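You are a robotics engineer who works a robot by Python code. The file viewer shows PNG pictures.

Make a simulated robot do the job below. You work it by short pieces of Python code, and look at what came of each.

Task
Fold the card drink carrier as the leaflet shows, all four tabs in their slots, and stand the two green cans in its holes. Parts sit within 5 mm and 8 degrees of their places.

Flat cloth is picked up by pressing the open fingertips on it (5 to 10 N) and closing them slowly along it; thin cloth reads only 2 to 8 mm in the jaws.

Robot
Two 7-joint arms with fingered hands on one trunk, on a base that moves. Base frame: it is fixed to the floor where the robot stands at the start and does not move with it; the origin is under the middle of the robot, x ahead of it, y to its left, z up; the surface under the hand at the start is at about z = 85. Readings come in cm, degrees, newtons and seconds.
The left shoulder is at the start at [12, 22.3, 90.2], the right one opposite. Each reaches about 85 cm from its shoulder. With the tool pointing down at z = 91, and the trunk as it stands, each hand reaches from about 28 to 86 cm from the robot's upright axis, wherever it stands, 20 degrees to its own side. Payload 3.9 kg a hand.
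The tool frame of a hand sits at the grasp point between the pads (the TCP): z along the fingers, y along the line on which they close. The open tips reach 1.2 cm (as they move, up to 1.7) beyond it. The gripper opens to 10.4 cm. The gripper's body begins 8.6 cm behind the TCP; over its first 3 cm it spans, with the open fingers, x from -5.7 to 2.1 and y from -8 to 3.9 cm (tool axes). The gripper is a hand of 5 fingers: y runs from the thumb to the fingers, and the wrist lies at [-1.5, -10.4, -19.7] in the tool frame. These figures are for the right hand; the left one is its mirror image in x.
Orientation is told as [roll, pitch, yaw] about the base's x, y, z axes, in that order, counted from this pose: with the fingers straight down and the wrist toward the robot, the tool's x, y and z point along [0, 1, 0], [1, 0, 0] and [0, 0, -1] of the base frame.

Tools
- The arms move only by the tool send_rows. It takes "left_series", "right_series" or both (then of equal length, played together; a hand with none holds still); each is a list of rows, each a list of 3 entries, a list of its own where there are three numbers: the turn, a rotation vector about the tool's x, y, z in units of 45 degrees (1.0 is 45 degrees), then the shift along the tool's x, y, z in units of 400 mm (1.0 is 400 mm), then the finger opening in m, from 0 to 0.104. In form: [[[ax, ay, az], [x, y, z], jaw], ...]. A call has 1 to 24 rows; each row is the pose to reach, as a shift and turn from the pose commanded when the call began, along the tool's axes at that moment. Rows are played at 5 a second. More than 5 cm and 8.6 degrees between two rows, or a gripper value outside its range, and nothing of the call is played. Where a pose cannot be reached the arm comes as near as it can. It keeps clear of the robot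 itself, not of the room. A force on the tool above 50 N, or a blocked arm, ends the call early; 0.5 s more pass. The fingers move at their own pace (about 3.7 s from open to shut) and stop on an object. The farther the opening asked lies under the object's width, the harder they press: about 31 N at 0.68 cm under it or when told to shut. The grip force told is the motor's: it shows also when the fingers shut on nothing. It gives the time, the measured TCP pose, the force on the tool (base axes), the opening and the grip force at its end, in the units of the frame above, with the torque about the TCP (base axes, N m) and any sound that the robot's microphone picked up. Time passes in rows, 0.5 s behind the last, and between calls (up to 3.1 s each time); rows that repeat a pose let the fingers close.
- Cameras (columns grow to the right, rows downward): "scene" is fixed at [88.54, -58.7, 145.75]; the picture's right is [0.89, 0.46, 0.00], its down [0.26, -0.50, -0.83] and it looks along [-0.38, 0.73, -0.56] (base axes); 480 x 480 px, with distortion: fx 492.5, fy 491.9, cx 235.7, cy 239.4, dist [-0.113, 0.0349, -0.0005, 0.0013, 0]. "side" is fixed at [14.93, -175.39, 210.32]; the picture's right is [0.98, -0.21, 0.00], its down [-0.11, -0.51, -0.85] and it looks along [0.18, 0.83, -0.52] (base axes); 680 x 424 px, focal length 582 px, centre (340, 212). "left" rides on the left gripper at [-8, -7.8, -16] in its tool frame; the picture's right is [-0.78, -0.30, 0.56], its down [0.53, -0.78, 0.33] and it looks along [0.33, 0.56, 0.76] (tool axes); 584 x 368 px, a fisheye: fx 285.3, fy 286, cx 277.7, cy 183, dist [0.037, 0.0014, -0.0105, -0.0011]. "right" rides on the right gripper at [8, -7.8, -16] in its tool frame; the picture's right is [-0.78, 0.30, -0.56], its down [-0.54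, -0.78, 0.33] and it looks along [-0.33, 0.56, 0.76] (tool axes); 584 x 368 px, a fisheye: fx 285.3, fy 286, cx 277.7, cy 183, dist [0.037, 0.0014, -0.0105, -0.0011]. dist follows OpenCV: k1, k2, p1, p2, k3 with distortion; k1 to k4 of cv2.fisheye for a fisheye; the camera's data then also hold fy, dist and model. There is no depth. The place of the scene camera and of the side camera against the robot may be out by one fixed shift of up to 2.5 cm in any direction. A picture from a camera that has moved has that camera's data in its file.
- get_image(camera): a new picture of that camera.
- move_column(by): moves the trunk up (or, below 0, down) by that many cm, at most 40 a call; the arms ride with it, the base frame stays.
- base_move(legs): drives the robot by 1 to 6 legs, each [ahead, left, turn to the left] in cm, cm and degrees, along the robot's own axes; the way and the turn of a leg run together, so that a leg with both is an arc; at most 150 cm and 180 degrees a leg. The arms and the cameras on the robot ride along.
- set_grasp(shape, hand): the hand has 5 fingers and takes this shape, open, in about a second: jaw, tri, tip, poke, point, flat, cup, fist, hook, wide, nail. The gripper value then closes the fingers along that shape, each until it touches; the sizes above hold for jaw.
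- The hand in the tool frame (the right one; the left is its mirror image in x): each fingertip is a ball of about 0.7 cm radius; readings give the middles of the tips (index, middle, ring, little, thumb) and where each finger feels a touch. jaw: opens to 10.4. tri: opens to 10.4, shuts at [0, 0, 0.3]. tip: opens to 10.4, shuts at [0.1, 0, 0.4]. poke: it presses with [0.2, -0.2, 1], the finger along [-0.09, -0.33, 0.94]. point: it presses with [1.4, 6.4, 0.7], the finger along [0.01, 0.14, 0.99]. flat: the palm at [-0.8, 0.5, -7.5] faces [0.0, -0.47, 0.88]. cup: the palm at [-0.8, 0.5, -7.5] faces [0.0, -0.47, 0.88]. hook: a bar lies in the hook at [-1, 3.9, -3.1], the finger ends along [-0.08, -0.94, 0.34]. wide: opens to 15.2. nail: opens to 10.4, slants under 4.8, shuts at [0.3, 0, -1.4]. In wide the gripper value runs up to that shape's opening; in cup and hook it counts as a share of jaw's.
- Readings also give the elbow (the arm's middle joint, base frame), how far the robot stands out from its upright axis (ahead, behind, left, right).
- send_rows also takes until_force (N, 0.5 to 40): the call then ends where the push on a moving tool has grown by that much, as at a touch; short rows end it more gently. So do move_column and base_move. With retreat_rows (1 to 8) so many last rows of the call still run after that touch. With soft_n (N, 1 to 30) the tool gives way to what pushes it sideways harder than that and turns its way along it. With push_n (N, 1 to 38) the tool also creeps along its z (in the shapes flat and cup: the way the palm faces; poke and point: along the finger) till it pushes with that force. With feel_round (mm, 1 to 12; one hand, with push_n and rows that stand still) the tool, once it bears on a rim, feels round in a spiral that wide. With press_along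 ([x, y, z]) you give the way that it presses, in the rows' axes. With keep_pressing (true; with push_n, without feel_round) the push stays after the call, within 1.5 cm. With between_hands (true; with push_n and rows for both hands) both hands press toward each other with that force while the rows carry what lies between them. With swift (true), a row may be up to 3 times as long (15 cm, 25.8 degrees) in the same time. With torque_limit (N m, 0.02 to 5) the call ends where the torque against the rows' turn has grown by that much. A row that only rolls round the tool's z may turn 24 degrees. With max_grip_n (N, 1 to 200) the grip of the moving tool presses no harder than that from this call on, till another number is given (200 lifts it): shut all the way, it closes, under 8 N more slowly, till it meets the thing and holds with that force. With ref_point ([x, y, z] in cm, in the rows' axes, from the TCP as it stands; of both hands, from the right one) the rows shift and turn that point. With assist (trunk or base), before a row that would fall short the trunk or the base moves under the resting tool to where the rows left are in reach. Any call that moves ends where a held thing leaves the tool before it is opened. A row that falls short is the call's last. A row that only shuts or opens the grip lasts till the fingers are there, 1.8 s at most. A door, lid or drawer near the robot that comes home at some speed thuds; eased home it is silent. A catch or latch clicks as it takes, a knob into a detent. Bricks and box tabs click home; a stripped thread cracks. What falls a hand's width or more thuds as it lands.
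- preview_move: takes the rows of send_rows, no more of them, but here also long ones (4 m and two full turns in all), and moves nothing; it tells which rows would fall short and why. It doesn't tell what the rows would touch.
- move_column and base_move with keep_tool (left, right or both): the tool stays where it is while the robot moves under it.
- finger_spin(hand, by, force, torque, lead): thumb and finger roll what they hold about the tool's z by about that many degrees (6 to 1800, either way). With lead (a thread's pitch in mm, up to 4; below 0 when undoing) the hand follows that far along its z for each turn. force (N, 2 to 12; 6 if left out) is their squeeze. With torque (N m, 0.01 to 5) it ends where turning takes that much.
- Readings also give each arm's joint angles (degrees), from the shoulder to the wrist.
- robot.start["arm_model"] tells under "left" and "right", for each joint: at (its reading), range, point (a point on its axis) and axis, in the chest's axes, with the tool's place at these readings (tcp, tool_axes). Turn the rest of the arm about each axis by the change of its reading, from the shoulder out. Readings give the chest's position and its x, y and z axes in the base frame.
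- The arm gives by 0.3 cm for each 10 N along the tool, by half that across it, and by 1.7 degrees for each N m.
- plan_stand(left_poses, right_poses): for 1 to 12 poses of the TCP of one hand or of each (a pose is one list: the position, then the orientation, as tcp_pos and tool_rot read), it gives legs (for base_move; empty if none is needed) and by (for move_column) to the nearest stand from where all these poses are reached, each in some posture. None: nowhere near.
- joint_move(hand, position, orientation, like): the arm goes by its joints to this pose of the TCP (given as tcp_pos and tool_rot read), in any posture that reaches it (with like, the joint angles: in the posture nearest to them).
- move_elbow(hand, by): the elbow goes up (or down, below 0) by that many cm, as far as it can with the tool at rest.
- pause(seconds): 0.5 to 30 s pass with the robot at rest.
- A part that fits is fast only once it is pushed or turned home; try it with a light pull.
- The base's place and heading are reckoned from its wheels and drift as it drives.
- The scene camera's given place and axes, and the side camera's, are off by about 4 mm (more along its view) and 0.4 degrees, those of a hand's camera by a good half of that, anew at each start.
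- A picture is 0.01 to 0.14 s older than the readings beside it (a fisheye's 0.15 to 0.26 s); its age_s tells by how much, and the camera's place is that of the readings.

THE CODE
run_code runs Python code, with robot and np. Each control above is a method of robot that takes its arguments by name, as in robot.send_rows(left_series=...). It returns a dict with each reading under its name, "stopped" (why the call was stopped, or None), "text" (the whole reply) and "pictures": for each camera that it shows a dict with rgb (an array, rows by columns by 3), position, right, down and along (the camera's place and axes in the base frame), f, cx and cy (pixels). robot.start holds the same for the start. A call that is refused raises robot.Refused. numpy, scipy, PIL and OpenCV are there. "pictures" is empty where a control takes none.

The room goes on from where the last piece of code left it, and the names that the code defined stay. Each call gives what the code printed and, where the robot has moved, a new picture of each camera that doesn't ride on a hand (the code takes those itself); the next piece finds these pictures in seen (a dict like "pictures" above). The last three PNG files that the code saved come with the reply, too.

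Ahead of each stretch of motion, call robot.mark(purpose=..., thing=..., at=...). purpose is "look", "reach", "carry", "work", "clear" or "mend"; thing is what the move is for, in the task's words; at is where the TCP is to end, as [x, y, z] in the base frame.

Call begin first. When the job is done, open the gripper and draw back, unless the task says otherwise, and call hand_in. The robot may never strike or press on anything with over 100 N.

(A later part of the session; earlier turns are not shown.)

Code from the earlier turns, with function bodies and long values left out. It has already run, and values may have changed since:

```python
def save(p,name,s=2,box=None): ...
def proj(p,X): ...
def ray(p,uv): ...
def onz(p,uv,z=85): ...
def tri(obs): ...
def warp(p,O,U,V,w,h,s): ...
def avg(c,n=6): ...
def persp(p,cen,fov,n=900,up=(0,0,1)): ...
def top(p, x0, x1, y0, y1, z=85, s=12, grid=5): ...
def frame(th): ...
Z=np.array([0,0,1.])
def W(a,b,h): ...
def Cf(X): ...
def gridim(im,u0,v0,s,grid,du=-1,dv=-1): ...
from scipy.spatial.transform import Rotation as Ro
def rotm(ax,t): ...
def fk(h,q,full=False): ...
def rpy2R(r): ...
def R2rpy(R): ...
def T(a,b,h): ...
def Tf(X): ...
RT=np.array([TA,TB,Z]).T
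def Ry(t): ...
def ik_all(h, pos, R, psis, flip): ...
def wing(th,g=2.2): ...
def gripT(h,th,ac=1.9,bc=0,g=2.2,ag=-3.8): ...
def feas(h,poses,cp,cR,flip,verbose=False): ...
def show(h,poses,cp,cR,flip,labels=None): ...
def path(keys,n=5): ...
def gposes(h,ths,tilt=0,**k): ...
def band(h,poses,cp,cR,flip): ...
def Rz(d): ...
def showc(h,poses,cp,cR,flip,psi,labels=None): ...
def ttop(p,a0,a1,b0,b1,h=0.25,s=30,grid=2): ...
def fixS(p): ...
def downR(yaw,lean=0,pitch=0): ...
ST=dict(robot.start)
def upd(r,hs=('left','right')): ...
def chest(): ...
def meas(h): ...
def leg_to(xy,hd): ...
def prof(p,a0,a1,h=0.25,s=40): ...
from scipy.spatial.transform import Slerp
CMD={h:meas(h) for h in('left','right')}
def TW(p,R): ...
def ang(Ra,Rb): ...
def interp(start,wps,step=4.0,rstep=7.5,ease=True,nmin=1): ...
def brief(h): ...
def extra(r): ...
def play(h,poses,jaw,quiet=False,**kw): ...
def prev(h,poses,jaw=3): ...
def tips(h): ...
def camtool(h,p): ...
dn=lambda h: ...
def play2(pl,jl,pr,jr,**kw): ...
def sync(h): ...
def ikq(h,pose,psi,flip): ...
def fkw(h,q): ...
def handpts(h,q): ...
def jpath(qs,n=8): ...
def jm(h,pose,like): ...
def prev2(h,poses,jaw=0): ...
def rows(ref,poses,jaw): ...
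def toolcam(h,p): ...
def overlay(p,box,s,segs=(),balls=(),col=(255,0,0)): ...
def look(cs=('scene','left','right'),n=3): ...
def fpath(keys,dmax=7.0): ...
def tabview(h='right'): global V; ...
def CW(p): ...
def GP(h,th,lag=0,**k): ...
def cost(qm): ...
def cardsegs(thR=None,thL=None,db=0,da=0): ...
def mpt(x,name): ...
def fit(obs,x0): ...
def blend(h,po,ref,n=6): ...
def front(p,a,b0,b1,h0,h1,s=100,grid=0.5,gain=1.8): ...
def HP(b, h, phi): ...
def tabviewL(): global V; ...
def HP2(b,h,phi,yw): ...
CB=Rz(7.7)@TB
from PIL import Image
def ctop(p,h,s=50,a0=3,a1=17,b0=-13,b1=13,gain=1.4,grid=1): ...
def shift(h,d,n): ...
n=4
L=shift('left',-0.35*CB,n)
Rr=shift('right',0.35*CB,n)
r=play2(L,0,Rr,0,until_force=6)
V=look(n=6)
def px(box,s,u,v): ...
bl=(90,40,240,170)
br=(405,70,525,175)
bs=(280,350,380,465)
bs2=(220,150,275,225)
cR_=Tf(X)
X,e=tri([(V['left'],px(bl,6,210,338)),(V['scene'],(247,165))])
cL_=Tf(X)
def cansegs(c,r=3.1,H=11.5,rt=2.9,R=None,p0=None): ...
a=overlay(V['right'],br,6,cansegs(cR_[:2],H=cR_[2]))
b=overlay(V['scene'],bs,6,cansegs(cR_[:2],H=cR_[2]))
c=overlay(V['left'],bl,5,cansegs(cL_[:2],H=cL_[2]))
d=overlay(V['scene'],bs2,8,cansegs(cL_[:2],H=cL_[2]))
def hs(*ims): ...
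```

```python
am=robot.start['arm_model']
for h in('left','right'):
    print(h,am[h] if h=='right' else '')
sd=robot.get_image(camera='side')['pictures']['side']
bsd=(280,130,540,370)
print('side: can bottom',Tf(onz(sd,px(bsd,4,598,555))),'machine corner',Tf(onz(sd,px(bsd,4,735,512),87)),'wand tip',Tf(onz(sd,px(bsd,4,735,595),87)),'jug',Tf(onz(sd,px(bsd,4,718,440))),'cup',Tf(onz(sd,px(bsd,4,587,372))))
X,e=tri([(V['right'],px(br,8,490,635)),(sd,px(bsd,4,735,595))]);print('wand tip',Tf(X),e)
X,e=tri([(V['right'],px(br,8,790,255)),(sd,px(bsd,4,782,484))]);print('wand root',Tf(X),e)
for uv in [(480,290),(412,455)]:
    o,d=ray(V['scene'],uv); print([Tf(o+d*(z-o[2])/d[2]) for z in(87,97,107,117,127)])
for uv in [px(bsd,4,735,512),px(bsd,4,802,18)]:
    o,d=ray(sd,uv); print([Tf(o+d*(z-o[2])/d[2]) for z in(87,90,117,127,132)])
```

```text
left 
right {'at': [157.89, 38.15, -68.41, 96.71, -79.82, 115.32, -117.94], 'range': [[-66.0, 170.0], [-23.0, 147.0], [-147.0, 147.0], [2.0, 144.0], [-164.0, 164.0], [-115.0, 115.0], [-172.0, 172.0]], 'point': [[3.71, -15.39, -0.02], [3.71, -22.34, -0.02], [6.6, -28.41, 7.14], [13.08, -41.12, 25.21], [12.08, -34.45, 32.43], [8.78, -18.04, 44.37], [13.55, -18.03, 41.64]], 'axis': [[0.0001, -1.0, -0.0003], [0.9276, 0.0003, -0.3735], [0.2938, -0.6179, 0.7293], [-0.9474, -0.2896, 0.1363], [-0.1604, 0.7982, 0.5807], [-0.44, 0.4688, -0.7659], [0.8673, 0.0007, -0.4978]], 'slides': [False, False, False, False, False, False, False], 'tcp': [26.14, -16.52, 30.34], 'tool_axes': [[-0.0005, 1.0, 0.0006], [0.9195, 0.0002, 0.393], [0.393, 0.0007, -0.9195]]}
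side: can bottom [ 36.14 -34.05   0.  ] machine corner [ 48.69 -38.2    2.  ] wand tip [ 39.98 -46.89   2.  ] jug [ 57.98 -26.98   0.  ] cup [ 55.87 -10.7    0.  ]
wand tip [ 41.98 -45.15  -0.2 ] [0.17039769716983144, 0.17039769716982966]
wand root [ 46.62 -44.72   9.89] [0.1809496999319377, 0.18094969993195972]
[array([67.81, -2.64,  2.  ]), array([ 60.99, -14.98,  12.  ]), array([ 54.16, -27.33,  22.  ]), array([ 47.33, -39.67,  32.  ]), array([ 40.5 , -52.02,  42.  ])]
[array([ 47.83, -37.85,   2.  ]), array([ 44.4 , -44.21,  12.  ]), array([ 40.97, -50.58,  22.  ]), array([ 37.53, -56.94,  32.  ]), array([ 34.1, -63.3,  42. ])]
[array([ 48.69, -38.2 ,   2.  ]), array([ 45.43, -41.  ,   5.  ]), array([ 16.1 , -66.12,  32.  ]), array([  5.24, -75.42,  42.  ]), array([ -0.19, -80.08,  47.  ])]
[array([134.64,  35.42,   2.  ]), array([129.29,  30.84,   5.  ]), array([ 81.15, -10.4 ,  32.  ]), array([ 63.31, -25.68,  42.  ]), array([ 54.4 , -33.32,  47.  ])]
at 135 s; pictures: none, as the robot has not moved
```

```python
RNG=np.array(am['right']['range'])
x,y,hd=ST['robot x, y, heading']; cp0,cR0=chest()
b0=np.array([x,y,0]); print(Tf(b0+[0,0,85]),hd)
offc=Rz(-hd)@(cp0-b0); print(offc)
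def chest_at(a,b,turn,dz=0):
    o=T(a,b,-85); return o+Rz(22.75+turn)@offc+dz*Z, Rz(22.75+turn-hd)@cR0
def bestq(h,pose,ch,qref):
    cp,cR=ch; psi=np.radians(np.arange(-180,180,3.))
    q,el=ik_all(h,cR.T@(pose[0]-cp),cR.T@pose[1],psi,-1)
    if q is None: return None,-99
    m=np.minimum(q-RNG[:,0],RNG[:,1]-q).min(1); d=np.linalg.norm(q-qref,axis=1)+1000*(m<5)
    i=d.argmin(); return q[i].round().astype(int),m[i]
canL=np.array([21.9,26.4]);canR=np.array([36.05,-33.7])
holeL=Tf(CW([10.5,6.3,0]))[:2];holeR=Tf(CW([10.15,-6.5,0]))[:2];print(holeL,holeR)
qL=np.array(ST['left_joint angles']);qR=np.array(ST['right_joint angles'])
for st in [(-36,0,0),(-36,-6,10),(-38,-6,15),(-38,-3,20),(-40,-6,20),(-41,-6,25),(-36,-5,15),(-36,0,15)]:
    ch=chest_at(*st); print(st)
    for h,c,yaw,hh,qq in[('left',canL,10,9.3,qL),('left',holeL,0,9.6,qL),('left',holeL,0,17,qL),('right',canR,10,9.3,qR),('right',holeR,15,9.6,qR),('right',holeR,15,17,qR)]:
        print('  ',h,c.round(),hh,*bestq(h,(T(*c,hh),RT@downR(yaw)),ch,qq))
```

```text
[-53.44   0.55   0.  ] 22.0
[ -2.66  -0.19 125.69]
[9.67 6.31] [11.04 -6.42]
(-36, 0, 0)
   left [22. 26.] 9.3 [ 39  28 -27  89  21 -81  32] 34.033739272395735
   left [10.  6.] 9.6 [ 33  15 -42 112   8 -98  45] 16.708708075799052
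   left [10.  6.] 17 [  41   12  -40  115   13 -110   44] 5.281570396008902
   right [ 36. -34.] 9.3 None -99
   right [11. -6.] 9.6 [ 67  34 -82 109  37 -72  63] 34.943283260299026
   right [11. -6.] 17 [ 74  34 -78 112  46 -79  62] 31.594207576397807
(-36, -6, 10)
   left [22. 26.] 9.3 [ 47  21 -29  75  24 -74  21] 40.62002904747996
   left [10.  6.] 9.6 [ 36  15 -44 108  15 -92  39] 23.036168358835425
   left [10.  6.] 17 [  44   13  -42  111   20 -103   39] 12.209904711442874
   right [ 36. -34.] 9.3 [ 68  41 -66  49  67 -49   7] 47.105961809027576
   right [11. -6.] 9.6 [ 66  35 -82 112  34 -79  73] 31.78478318488399
   right [11. -6.] 17 [ 74  36 -78 116  44 -86  72] 28.38522434712381
(-38, -6, 15)
   left [22. 26.] 9.3 [ 54  12 -32  61  23 -69  17] 35.335195235457476
   left [10.  6.] 9.6 [ 41  10 -47  99  16 -88  36] 27.067933037912226
   left [10.  6.] 17 [ 48   8 -44 102  20 -98  36] 16.923972138635776
   right [ 36. -34.] 9.3 [ 68  46 -67  48  70 -48   7] 46.1758798871816
   right [11. -6.] 9.6 [ 64  41 -79 113  34 -79  73] 31.463133217174843
   right [11. -6.] 17 [ 72  41 -76 116  44 -86  71] 28.057747817329286
(-38, -3, 20)
   left [22. 26.] 9.3 [ 57   4 -37  55  22 -67  18] 27.27685592041776
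   left [10.  6.] 9.6 [ 42   1 -51  93  13 -87  35] 23.87918413921831
   left [10.  6.] 17 [ 49  -2 -47  96  17 -97  35] 18.012058072042507
   right [ 36. -34.] 9.3 [ 64  57 -64  53  74 -47   5] 51.367626246058435
   right [11. -6.] 9.6 [ 61  52 -77 119  34 -78  74] 24.551640566511594
   right [11. -6.] 17 [ 71  54 -75 123  45 -84  73] 20.9872552293794
(-40, -6, 20)
   left [22. 26.] 9.3 [ 61   2 -33  43  23 -62  12] 25.139919608338992
   left [10.  6.] 9.6 [ 44   2 -48  89  15 -84  31] 25.27434105970147
   left [10.  6.] 17 [ 50   0 -45  92  19 -94  31] 21.10182248631476
   right [ 36. -34.] 9.3 [ 66  50 -65  47  72 -48   5] 44.787186555270715
   right [11. -6.] 9.6 [ 65  47 -80 113  35 -77  74] 31.099267087041014
   right [11. -6.] 17 [ 74  48 -78 116  45 -83  72] 27.68713252527499
(-41, -6, 25)
   left [22. 26.] 9.3 [ 72 -10 -28  17  21 -50   3] 12.899356564820247
   left [10.  6.] 9.6 [ 46  -3 -50  82  17 -81  29] 19.713106896187437
   left [10.  6.] 17 [ 53  -5 -47  85  20 -90  29] 17.923795100699294
   right [ 36. -34.] 9.3 [ 63  58 -63  50  73 -47   6] 47.90021200229412
   right [11. -6.] 9.6 [ 65  53 -80 115  36 -76  77] 28.795368148599934
   right [11. -6.] 17 [ 71  54 -75 119  45 -84  73] 25.336498768684848
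(-36, -5, 15)
   left [22. 26.] 9.3 [ 51  15 -34  69  24 -72  21] 38.19547798151224
   left [10.  6.] 9.6 [ 39  10 -49 103  15 -90  39] 24.69217661932275
   left [10.  6.] 17 [  47    8  -46  106   20 -101   38] 14.250262944142193
   right [ 36. -34.] 9.3 [ 67  51 -69  57  70 -48  11] 54.51057225785413
   right [11. -6.] 9.6 [ 63  43 -79 117  33 -81  75] 26.660031515601617
   right [11. -6.] 17 [ 71  43 -76 121  43 -87  73] 23.151371008498458
(-36, 0, 15)
   left [22. 26.] 9.3 [ 51  12 -38  71  21 -74  27] 34.65207672542426
   left [10.  6.] 9.6 [ 39   3 -52 100  10 -92  41] 22.939240234237985
   left [10.  6.] 17 [  46    0  -48  103   14 -102   40] 12.582260338894983
   right [ 36. -34.] 9.3 [ 64  53 -63  51  74 -48   0] 49.350226469716326
   right [11. -6.] 9.6 [ 61  52 -78 122  34 -76  72] 22.497613204243265
   right [11. -6.] 17 [ 71  53 -76 125  45 -83  71] 18.872181677779935
at 135 s; pictures: none, as the robot has not moved
```

```python
stand=(-38.5,-6,17)
cp1,cR1=chest_at(*stand)
def back(pose): # pose wanted after the drive -> pose now
    return cp0+cR0@cR1.T@(pose[0]-cp1), cR0@cR1.T@pose[1]
preL=(T(canL[0]-4,canL[1]-0.5,16.5),RT@downR(18)); preR=(T(canR[0]-5,canR[1]-0.5,16.5),RT@downR(14))
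tL=back(preL);tR=back(preR); print(Tf(tL[0]),Tf(tR[0]))
pL,RL=CMD['left'];pR,RR=CMD['right']
def mid(Ra,Rb,t): return Slerp([0,1],Ro.from_matrix([Ra,Rb]))(t).as_matrix()
n=16
L=[(pL+0.5*CB,RL),(pL+1.2*CB+0.15*Z,RL)]; L+=interp(L[-1],[(pL+2.3*CB+4*Z,mid(RL,tL[1],0.25)),tL],nmin=n)
Rr=[(pR-0.5*CB,RR),(pR-1.3*CB+0.3*Z,RR)]; Rr+=interp(Rr[-1],[(T(10.5,-22,7.5),mid(RR,tR[1],0.3)),tR],nmin=n)
print(len(L),len(Rr))
for a,b in zip(L,Rr): print(Tf(a[0]),Tf(b[0]))
okL=prev('left',L,9.6);okR=prev('right',Rr,9.6)
if okL and okR and len(L)==len(Rr):
    robot.mark(purpose='clear',thing='drink carrier',at=tL[0].tolist())
    j=[0]+[9.6]*(len(L)-1)
    r=play2(L,j,Rr,j)
    V=look(n=3); save(V['left'],'l.png',2); save(V['right'],'r.png',2)
    Image.fromarray(ctop(V['left'],5.3)).save('a.png')
```

```text
[10.   13.73 16.5 ] [  4.2  -47.52  16.5 ]
18 18
[ 8.11 12.38  4.82] [ 11.29 -12.8    1.6 ]
[ 8.01 13.08  4.97] [ 11.4 -13.6   1.9]
[ 7.97 13.25  5.4 ] [ 11.32 -14.72   2.76]
[ 7.93 13.47  5.96] [ 11.19 -16.18   3.84]
[ 7.89 13.71  6.61] [ 11.01 -17.92   5.07]
[ 7.87 13.95  7.35] [ 10.78 -19.92   6.36]
[ 7.87 14.12  8.16] [ 10.48 -22.16   7.58]
[ 7.87 14.17  9.01] [ 10.11 -24.58   8.75]
[ 7.91 14.17  9.9 ] [  9.66 -27.13   9.94]
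[ 8.03 14.16 10.8 ] [  9.13 -29.76  11.09]
[ 8.2  14.15 11.69] [  8.54 -32.42  12.19]
[ 8.43 14.12 12.57] [  7.89 -35.06  13.2 ]
[ 8.69 14.08 13.41] [  7.21 -37.64  14.08]
[ 8.98 14.02 14.2 ] [  6.52 -40.09  14.83]
[ 9.27 13.95 14.92] [  5.84 -42.37  15.44]
[ 9.54 13.88 15.55] [  5.21 -44.41  15.92]
[ 9.79 13.8  16.08] [  4.65 -46.15  16.26]
[10.   13.73 16.5 ] [  4.2  -47.52  16.5 ]
every row is in reach
every row is in reach
  > left joints allow a turn about the tool's z of: [80.0, -80.0]
  > right joints allow a turn about the tool's z of: [110.0, -50.0]
left T [10.06 13.74 16.36] err [ 0.06  0.01 -0.14] 0.2deg F [ 0.45 -0.73  0.3 ] M [ 0.04 -0.06 -0.02] open 9.39 0.0 q [ 55  13 -33  76  20 -85  28]
right T [  4.36 -47.49  16.52] err [0.16 0.02 0.02] 0.1deg F [-0.52 -0.21 -0.1 ] M [ 0.01 -0.01  0.02] open 9.3 0.0 q [ 72  62 -70  72  72 -55  14]
at 139 s; pictures: scene, side, l.png, r.png, a.png
```

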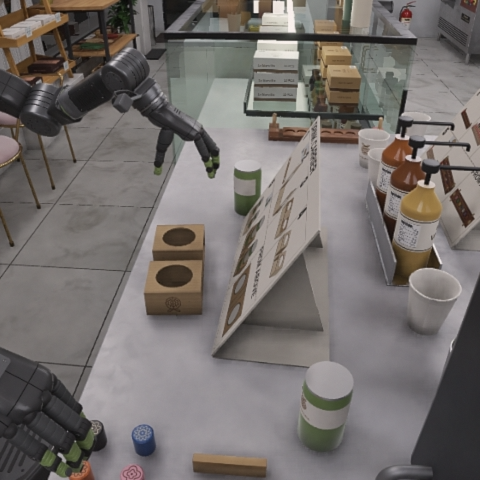

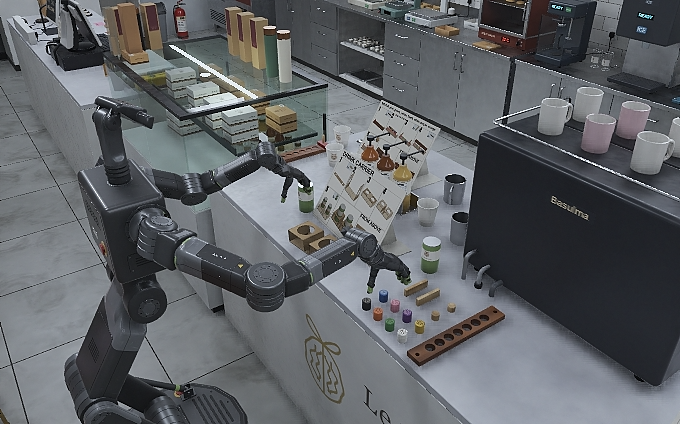

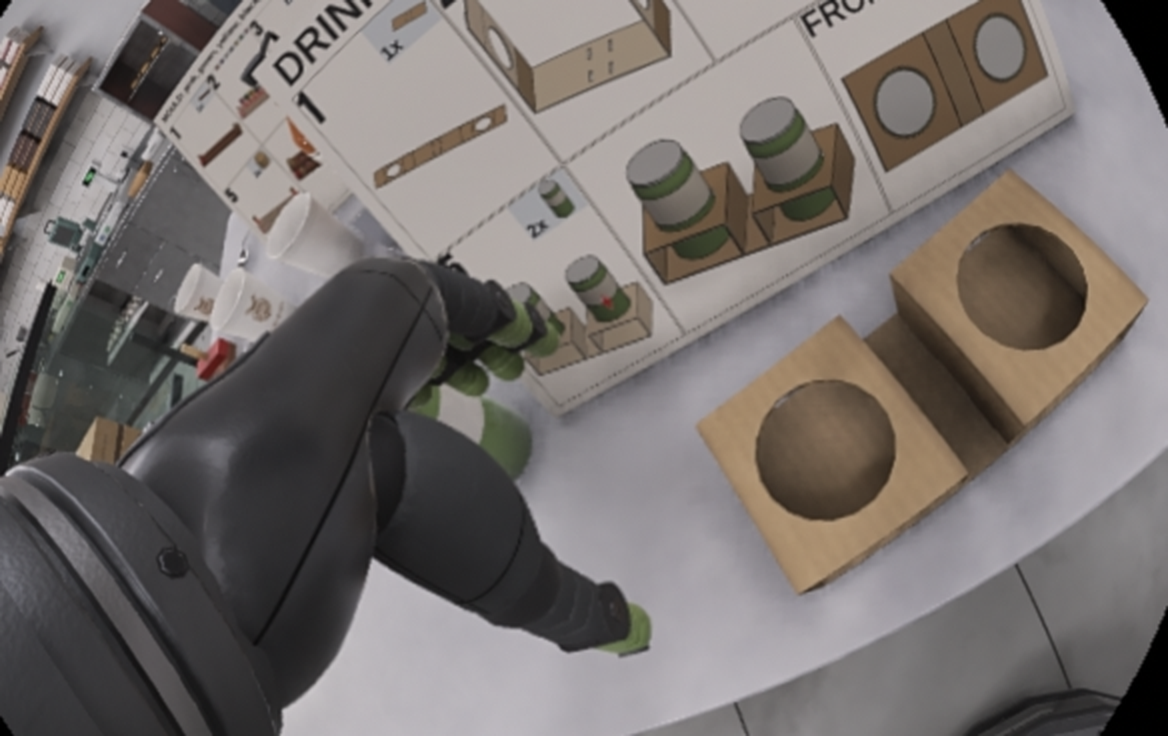

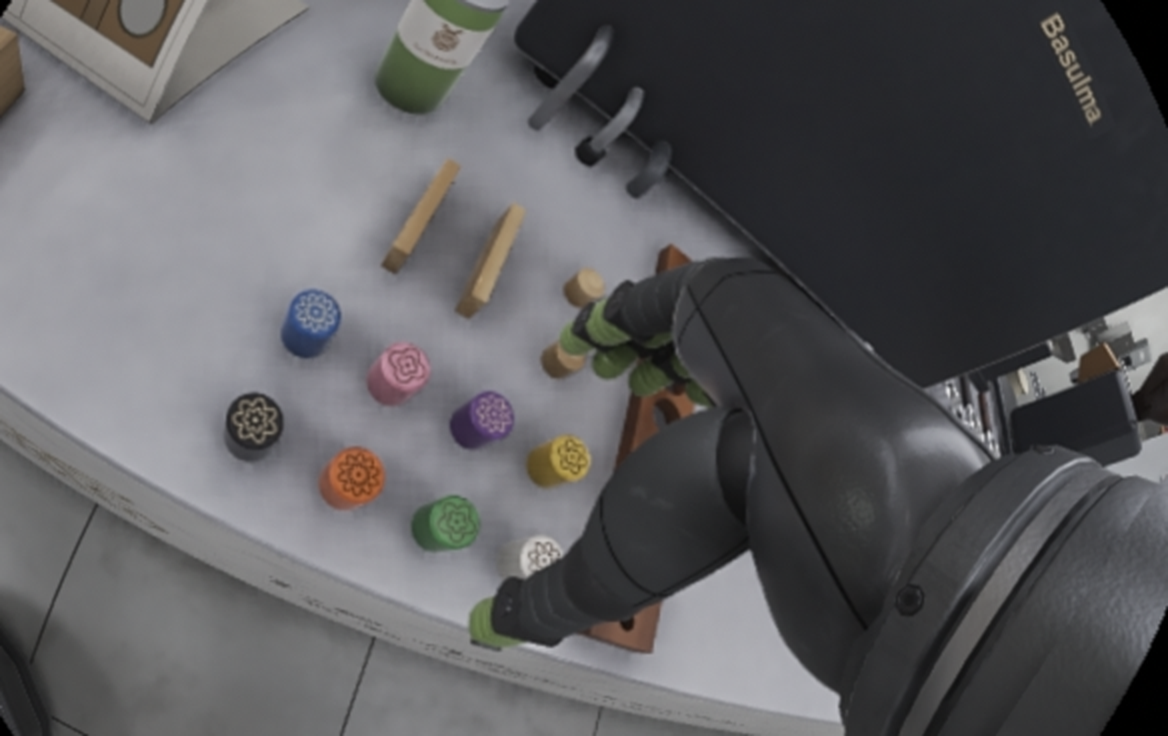

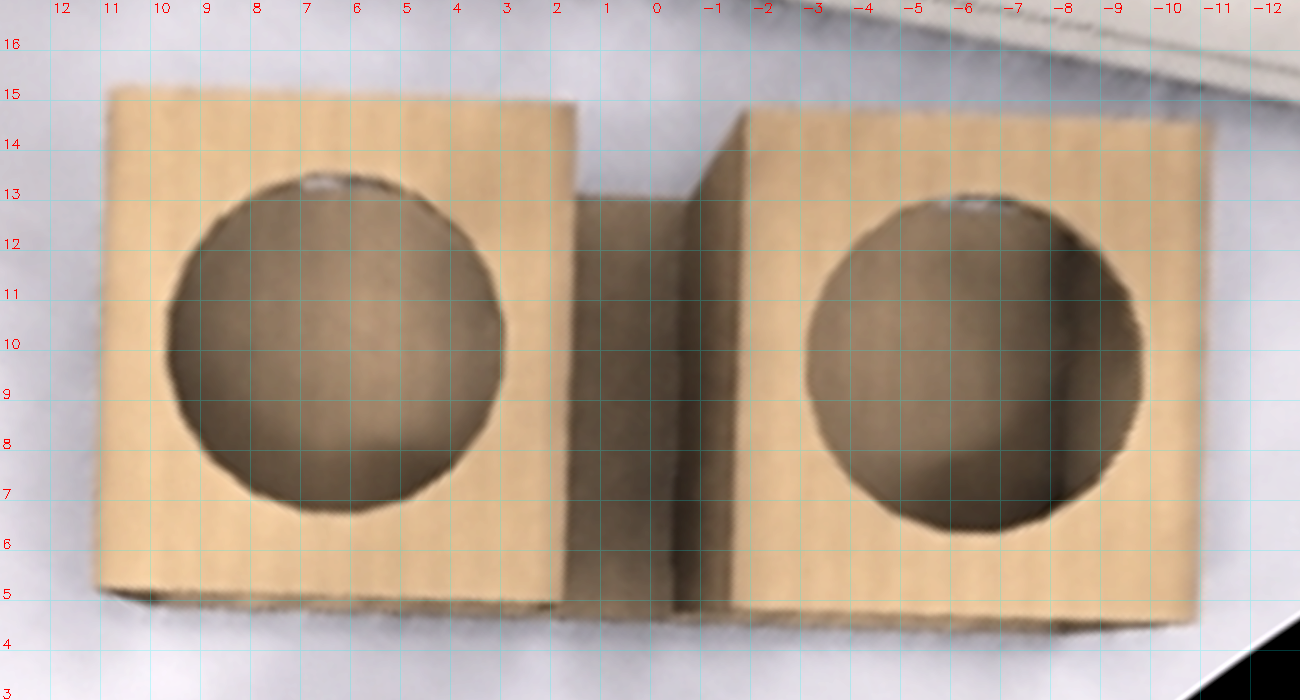

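```python
Vb=V
leg=leg_to(T(stand[0],stand[1],0),22.75+stand[2]); print(leg)
robot.mark(purpose='reach',thing='the two green cans',at=T(*canR,9.3).tolist())
r=upd(robot.base_move(legs=[leg])); extra(r)
print(ST['robot x, y, heading'],Tf(np.r_[ST['robot x, y, heading'][:2],85]))
for h in('left','right'):
    CMD[h]=meas(h); sync(h); brief(h)
V=look(n=4); save(V['left'],'l.png',2); save(V['right'],'r.png',2)
Image.fromarray(ctop(V['left'],5.3)).save('a.png')
```

```text
[13.931872433681901, -8.614645912241691, 17.85]
[1.14, -21.97, 40.3] [-38.64  -6.13   0.  ]
sync left [17.45 26.15 16.41] d [-0.04  0.04  0.03] 0.15
left T [17.49 26.1  16.38] err [ 0.04 -0.04 -0.03] 0.2deg F [-0.42 -0.48 -0.2 ] M [-0.02 -0.05 -0.01] open 9.39 0.0 q [ 55  13 -33  76  20 -85  28]
sync right [ 30.8  -34.01  16.46] d [ 0.02  0.04 -0.1 ] 0.22
right T [ 30.78 -34.06  16.56] err [-0.02 -0.04  0.1 ] 0.2deg F [ 0.   0.  -0.1] M [ 0.01 -0.   -0.01] open 9.3 0.0 q [ 72  62 -70  72  72 -55  14]
at 142 s; pictures: scene, side, l.png, r.png, a.png
```

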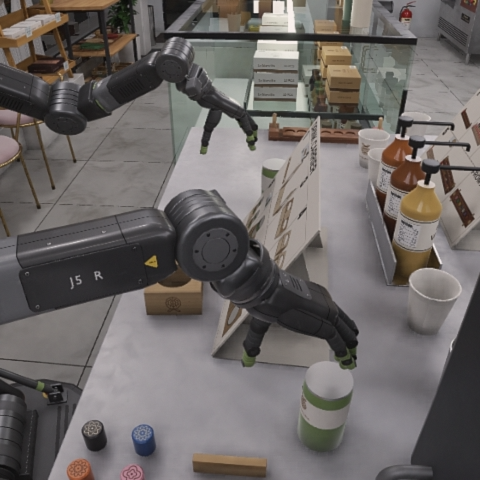

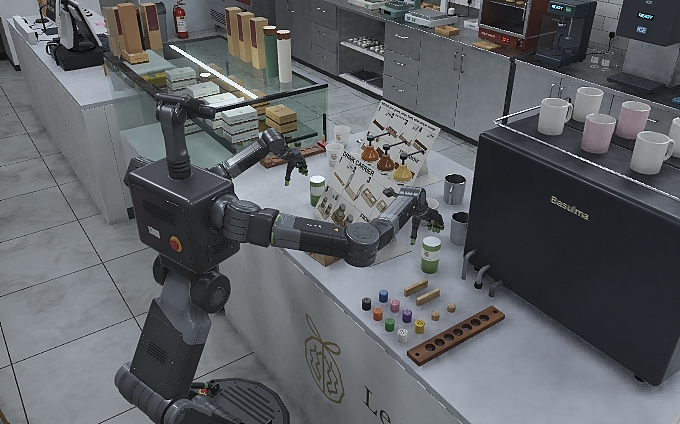

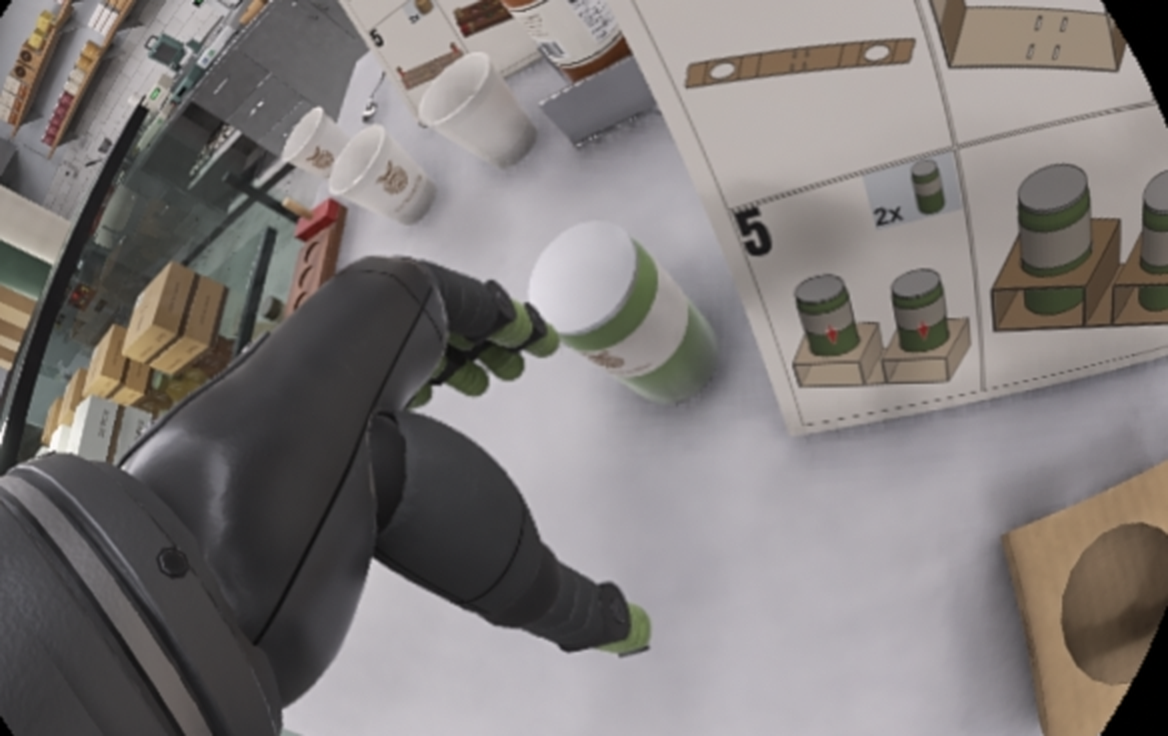

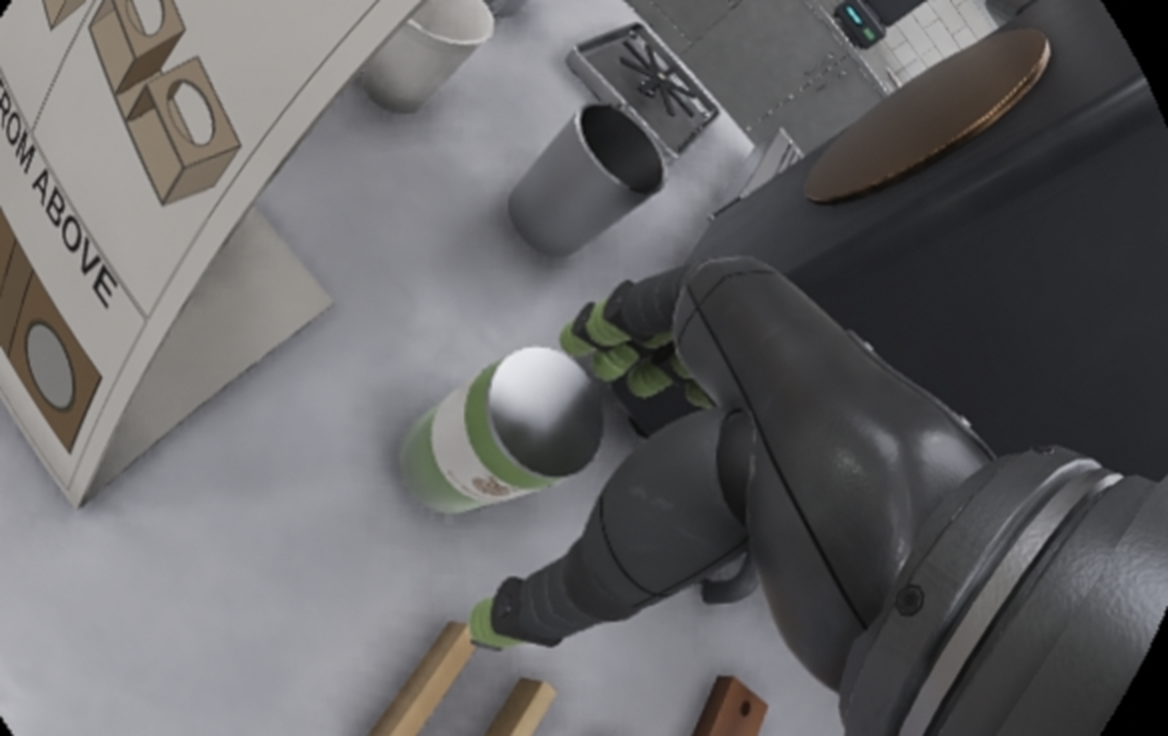

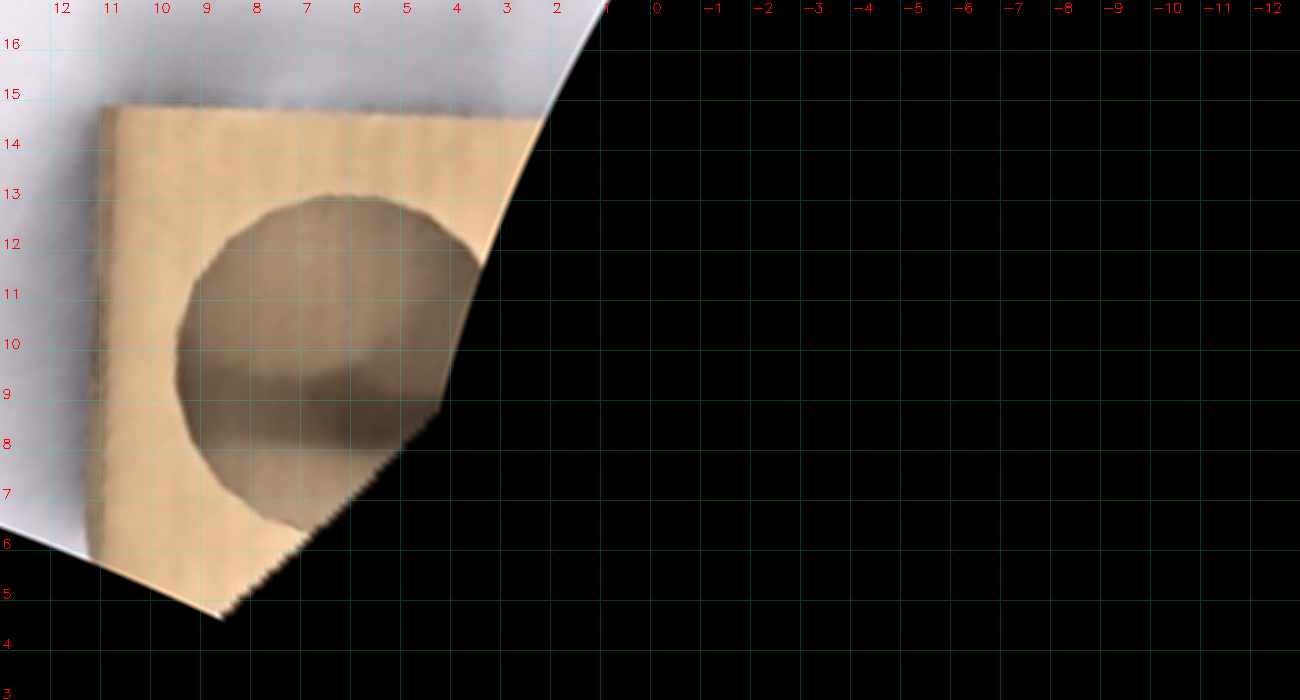

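```python
print(r['text'][-600:])
a=ttop(V['left'],22,36,20,34,11.5,s=45,grid=1); b=ttop(V['left'],22,36,20,34,0,s=45,grid=1)
Image.fromarray(hs(a,b)).save('a.png')
a=ttop(V['right'],29,43,-41,-27,11.5,s=45,grid=1); b=ttop(V['right'],29,43,-41,-27,0,s=45,grid=1)
Image.fromarray(hs(a,b)).save('b.png')
d=np.abs(V['scene']['rgb'].astype(float)-Vb['scene']['rgb']).max(-1)
Image.fromarray(np.clip(d*5,0,255).astype(np.uint8)).resize((960,960)).save('c.png')
```

```text
tact_force: [0.0, 0.0, -0.1]
right_moment: [0.01, 0.0, -0.01]
right_opening: 9.3
right_gripper_force: 0.0
right_shape: jaw
right_fingertips: [[0.53, 5.51, 0.31], [-1.04, 5.48, 0.32], [-2.74, 5.52, -0.04], [-4.31, 5.44, -1.69], [0.02, -5.54, 0.18]]
right_joint angles: [71.8, 62.4, -69.6, 72.3, 72.5, -54.9, 13.8]
right_elbow: [46.48, -49.58, 121.1]
trunk travel left (down, up): [-37.1, 2.0]
robot x, y, heading: [1.14, -21.97, 40.3]
stands out: [70.7, 31.7, 36.1, 57.4]
chest position: [-1.06, -23.82, 125.74]
chest axes: [[0.7673, 0.6413, -0.0042], [-0.6413, 0.7673, 0.0015], [0.0042, 0.0015, 1.0]]
at 142 s; pictures: a.png, b.png, c.png
```

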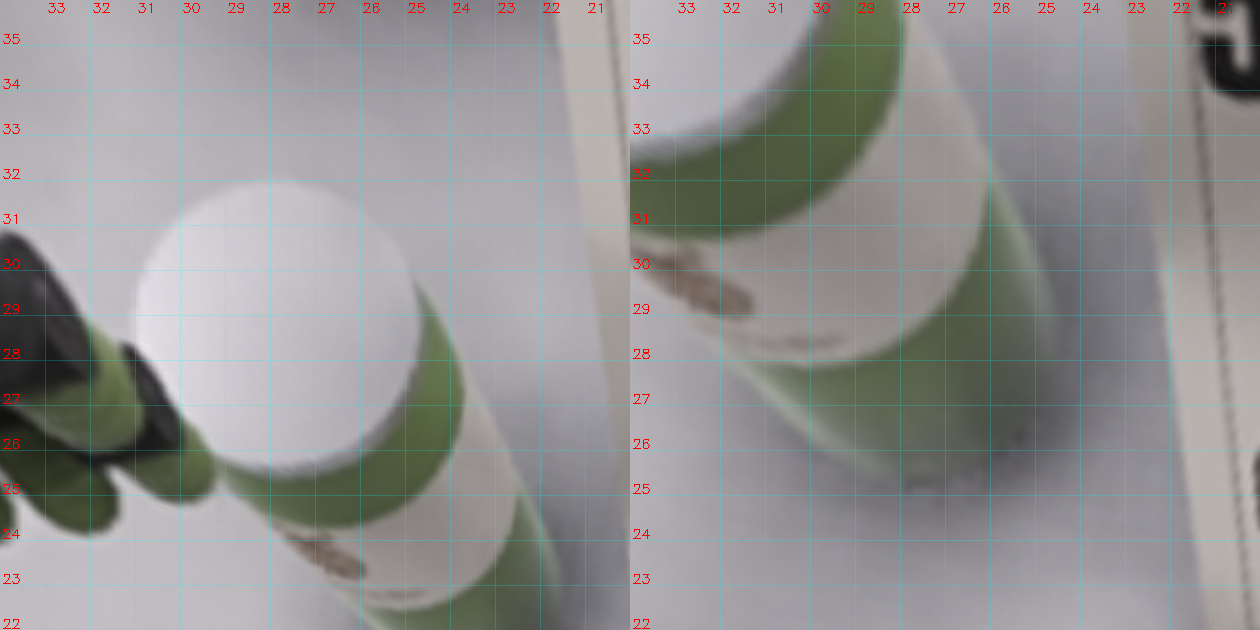

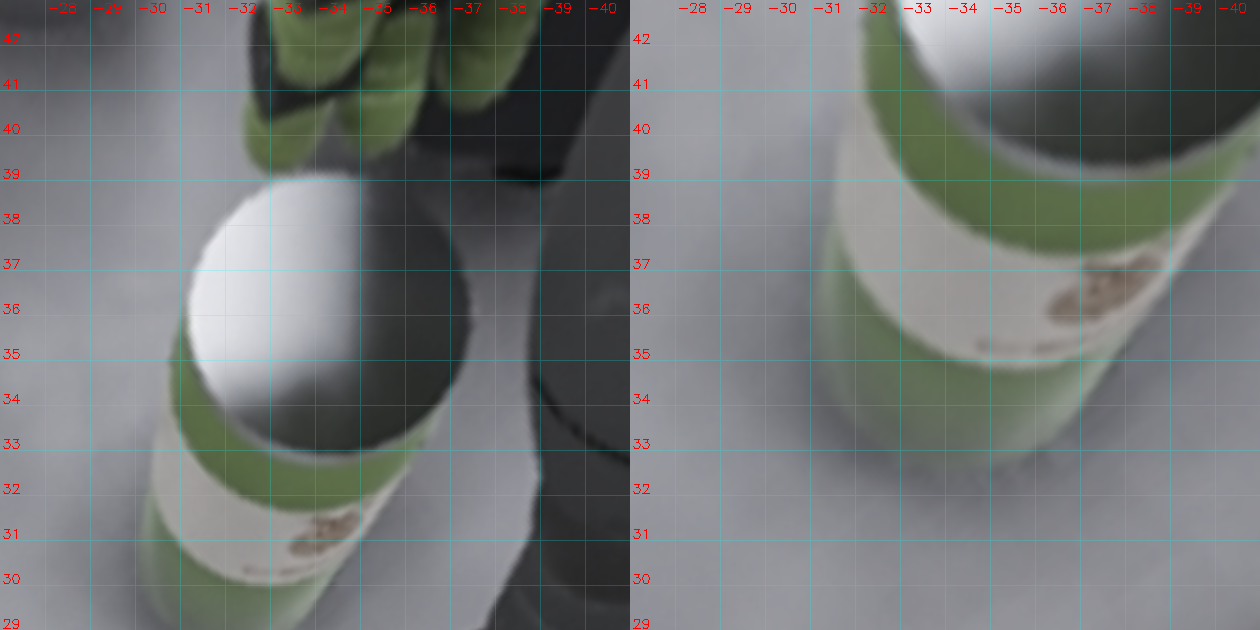

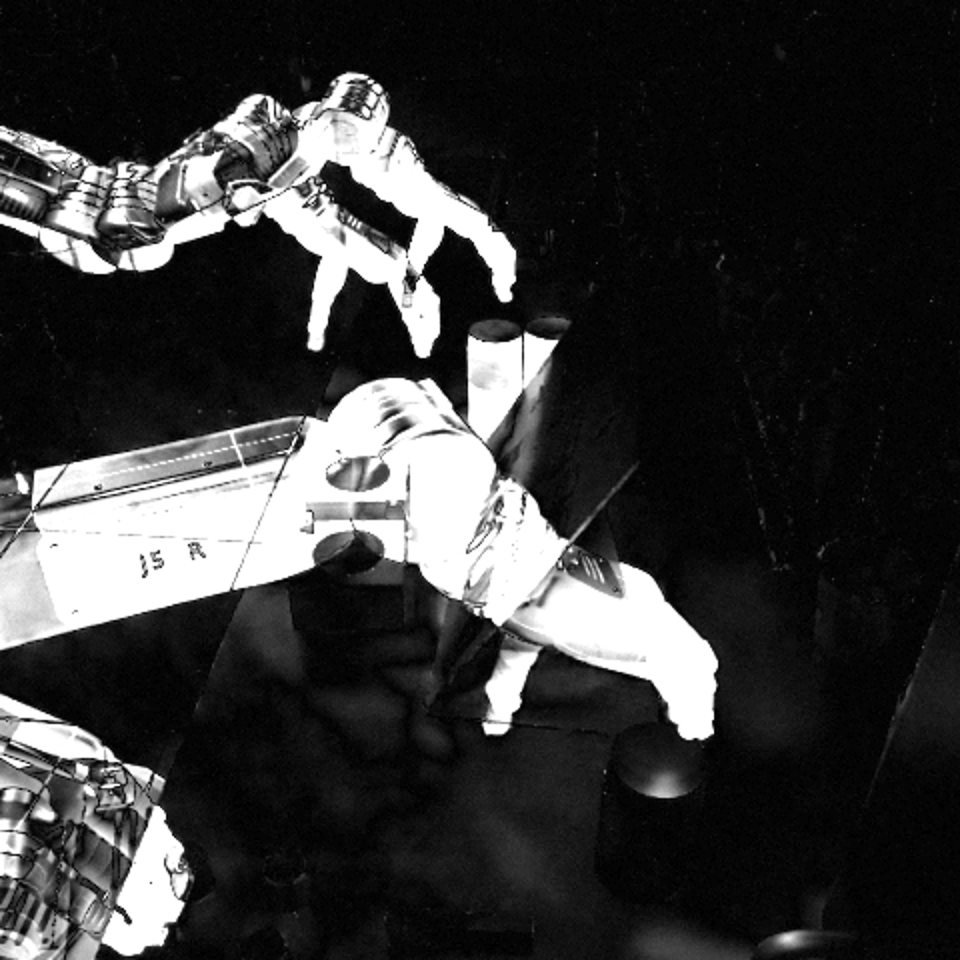

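```python
canL=np.array([28.6,27.7]);canR=np.array([35.95,-34.3])
x,y,hd=ST['robot x, y, heading']; cp0,cR0=chest(); offc=Rz(-hd)@(cp0-np.array([x,y,0]))
qL=np.array(ST['left_joint angles']);qR=np.array(ST['right_joint angles'])
gL=(T(*canL,9.3),RT@downR(18))
print(robot.preview_move(left_series=rows(CMD['left'],[(gL[0]+5*Z,gL[1]),gL],9.6))['text'][:700])
for st in [(-38.64,-6.13,17.55),(-35.3,-3,14.5),(-36,-2,13),(-36.5,-1,12),(-35.5,-2,13.5)]:
    ch=chest_at(*st); print(st)
    for h in('left','right'): print('   ride',h,Tf(ch[0]+ch[1]@cR0.T@(CMD[h][0]-cp0)))
    for h,c,yaw,hh,qq in[('left',canL,15,9.3,qL),('left',holeL,0,17,qL),('right',canR,8,9.3,qR),('right',holeR,15,17,qR)]:
        print('  ',h,c.round(),hh,*bestq(h,(T(*c,hh),RT@downR(yaw)),ch,qq))
for z in(10,20,25,30): print(z,Tf(onz(V['scene'],(82,398),z)))
save(V['scene'],'s.png',6,(0,340,140,480))
save(robot.get_image(camera='side')['pictures']['side'],'c.png',4,(100,250,400,424))
```

```text
left hand would fall short: row 1, 2 (row 1: the arm is stretched; short by 0.4 cm and 0.0 degrees; the last pose is in reach with the trunk moved by -5.0 cm; with assist the robot looks for a place from which the rows are in reach)
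left fingertips at the last pose, as now bent (base frame): [[54.6, 38.3, 93.9], [53.5, 39.7, 93.9], [52.5, 40.8, 94.2], [51.4, 41.8, 96.0], [45.8, 31.5, 94.1]]
(-38.64, -6.13, 17.55)
   ride left [17.45 26.14 16.41]
   ride right [ 30.8  -34.01  16.46]
   left [29. 28.] 9.3 None -99
   left [10.  6.] 17 [ 48   4 -43  98  19 -97  33] 18.42182690502156
   right [ 36. -34.] 9.3 [ 69  49 -70  48  71 -47   9] 46.36990769647879
   right [11. -6.] 17 [ 68  43 -71 116  42 -87  69] 27.852374986316846
(-35.3, -3, 14.5)
   ride left [22.43 26.24 16.41]
   ride right [ 32.56 -34.54  16.46]
   left [29. 28.] 9.3 [ 61   6 -34  45  19 -64  22] 28.94229750246096
   left [10.  6.] 17 [  45    5  -45  107   16 -103   38] 12.169378148500911
   right [ 36. -34.] 9.3 [ 68  53 -72  56  73 -46  11] 53.886366309313566
   right [11. -6.] 17 [ 67  46 -70 123  42 -88  70] 21.002382343203365
(-36, -2, 13)
   ride left [22.48 25.72 16.41]
   ride right [ 31.01 -35.3   16.46]
   left [29. 28.] 9.3 [ 61   6 -34  45  19 -64  24] 29.305846679188274
   left [10.  6.] 17 [  45    4  -45  106   15 -103   39] 12.123316961981232
   right [ 36. -34.] 9.3 [ 69  49 -70  49  74 -47   5] 47.30058754825437
   right [11. -6.] 17 [ 67  45 -70 121  43 -86  67] 22.770363664267535
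(-36.5, -1, 12)
   ride left [22.45 25.7  16.41]
   ride right [ 29.92 -35.47  16.46]
   left [29. 28.] 9.3 [ 61   6 -34  45  18 -64  25] 29.25106946504652
   left [10.  6.] 17 [  46    4  -45  105   14 -103   40] 12.107747406905702
   right [ 36. -34.] 9.3 [ 69  45 -68  44  75 -47   0] 41.61100059661563
   right [11. -6.] 17 [ 67  46 -70 120  44 -85  65] 23.82568111531141
(-35.5, -2, 13.5)
   ride left [22.73 26.23 16.41]
   ride right [ 31.8  -34.72  16.46]
   left [29. 28.] 9.3 [ 60   6 -34  47  19 -65  24] 29.37062782539395
   left [10.  6.] 17 [  45    4  -46  106   15 -103   39] 11.74472268821107
   right [ 36. -34.] 9.3 [ 68  51 -69  52  73 -47   7] 50.449410110855425
   right [11. -6.] 17 [ 66  46 -70 123  43 -87  68] 21.36291769446109
10 [-32.57  23.81 -75.  ]
20 [-28.14  16.52 -65.  ]
25 [-25.92  12.87 -60.  ]
30 [-23.71   9.22 -55.  ]
at 142 s; pictures: scene, side, s.png, c.png
```

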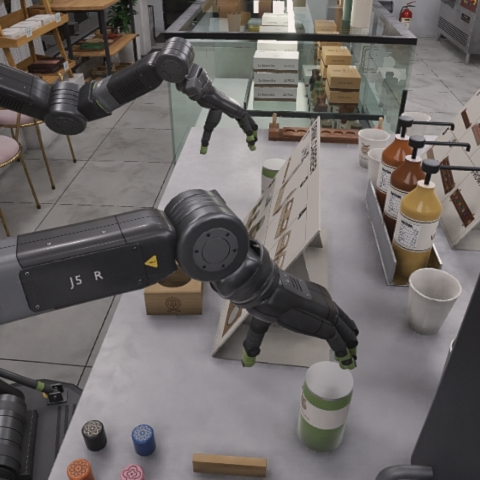

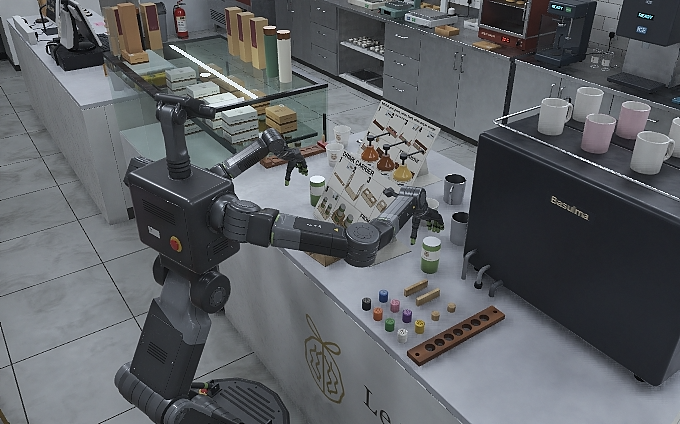

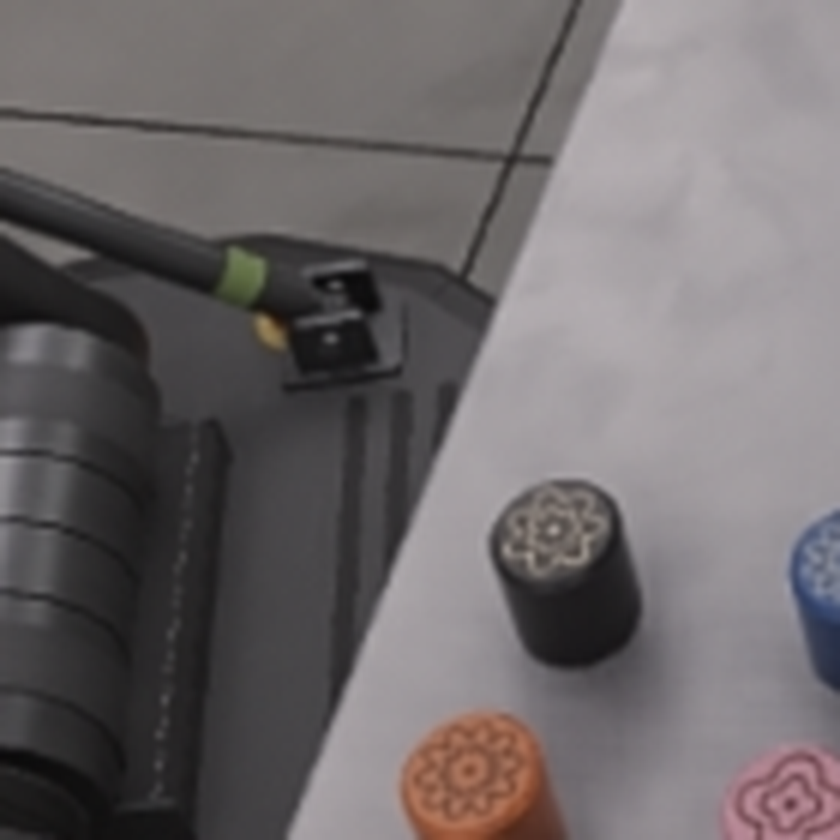

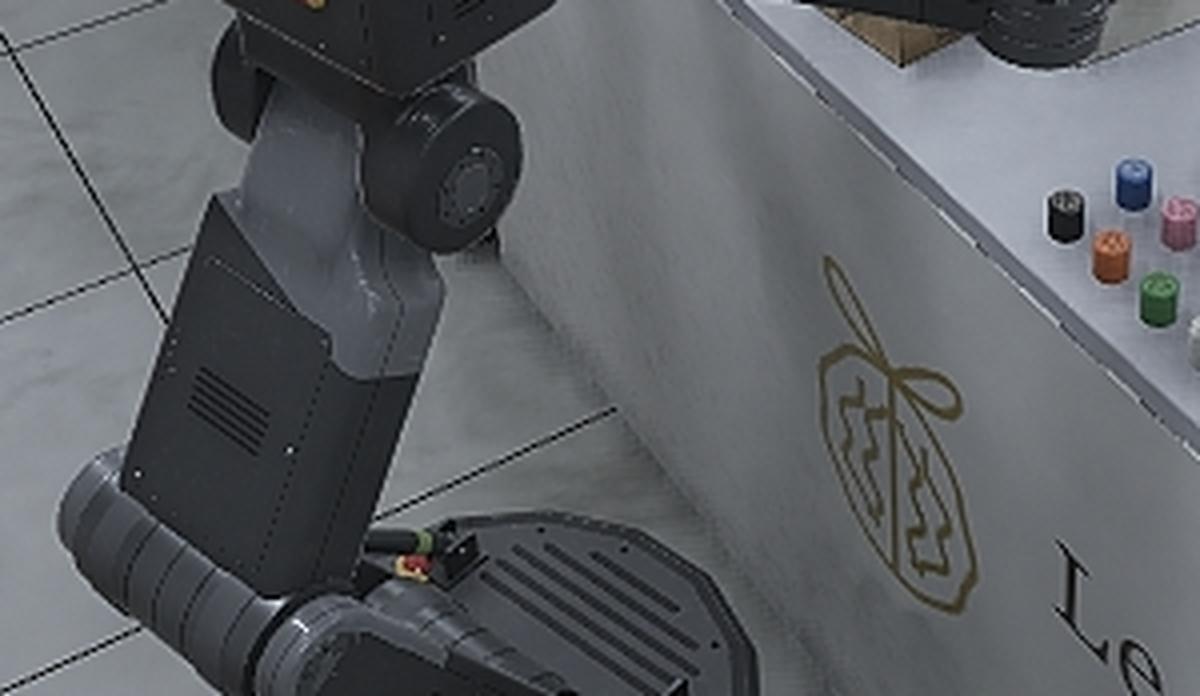

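```python
sd=robot.get_image(camera='side')['pictures']['side']
print('counter foot',Tf(onz(sd,px((100,250,400,424),4,618,408),0)))
stand=(-36,-1.6,13)
leg=leg_to(T(stand[0],stand[1],0),22.75+stand[2]); print(leg)
robot.mark(purpose='reach',thing='the left green can',at=T(*canL,9.3).tolist())
r=upd(robot.base_move(legs=[leg])); extra(r)
print(ST['robot x, y, heading'],Tf(np.r_[ST['robot x, y, heading'][:2],85]))
for h in('left','right'):
    CMD[h]=meas(h); sync(h); brief(h)
V=look(n=4); save(V['left'],'l.png',2)
a=ttop(V['left'],22,36,20,34,11.55,s=45,grid=1); b=ttop(V['left'],22,36,20,34,0,s=45,grid=1)
Image.fromarray(hs(a,b)).save('a.png')
a=ttop(V['right'],29,43,-41,-27,11.55,s=45,grid=1); b=ttop(V['right'],29,43,-41,-27,0,s=45,grid=1)
Image.fromarray(hs(a,b)).save('b.png')
```

```text
counter foot [  0.34  45.06 -85.  ]
[3.7425283845497375, 3.672118728899257, -4.549999999999997]
[1.76, -16.45, 35.3] [-35.94  -1.28   0.  ]
sync left [22.63 26.26 16.42] d [-0.08 -0.1   0.16] 0.18
left T [22.7  26.36 16.26] err [ 0.08  0.1  -0.16] 0.2deg F [ 0.02  0.32 -0.3 ] M [ 0.02 -0.01 -0.02] open 9.39 0.0 q [ 55  13 -33  76  20 -85  28]
sync right [ 31.27 -34.75  16.46] d [-0.   -0.03 -0.09] 0.02
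right T [ 31.27 -34.72  16.55] err [0.   0.03 0.09] 0.0deg F [-0.49  0.64  0.1 ] M [ 0.01 -0.01  0.  ] open 9.3 0.0 q [ 72  62 -70  72  73 -55  14]
at 143 s; pictures: scene, side, l.png, a.png, b.png
```

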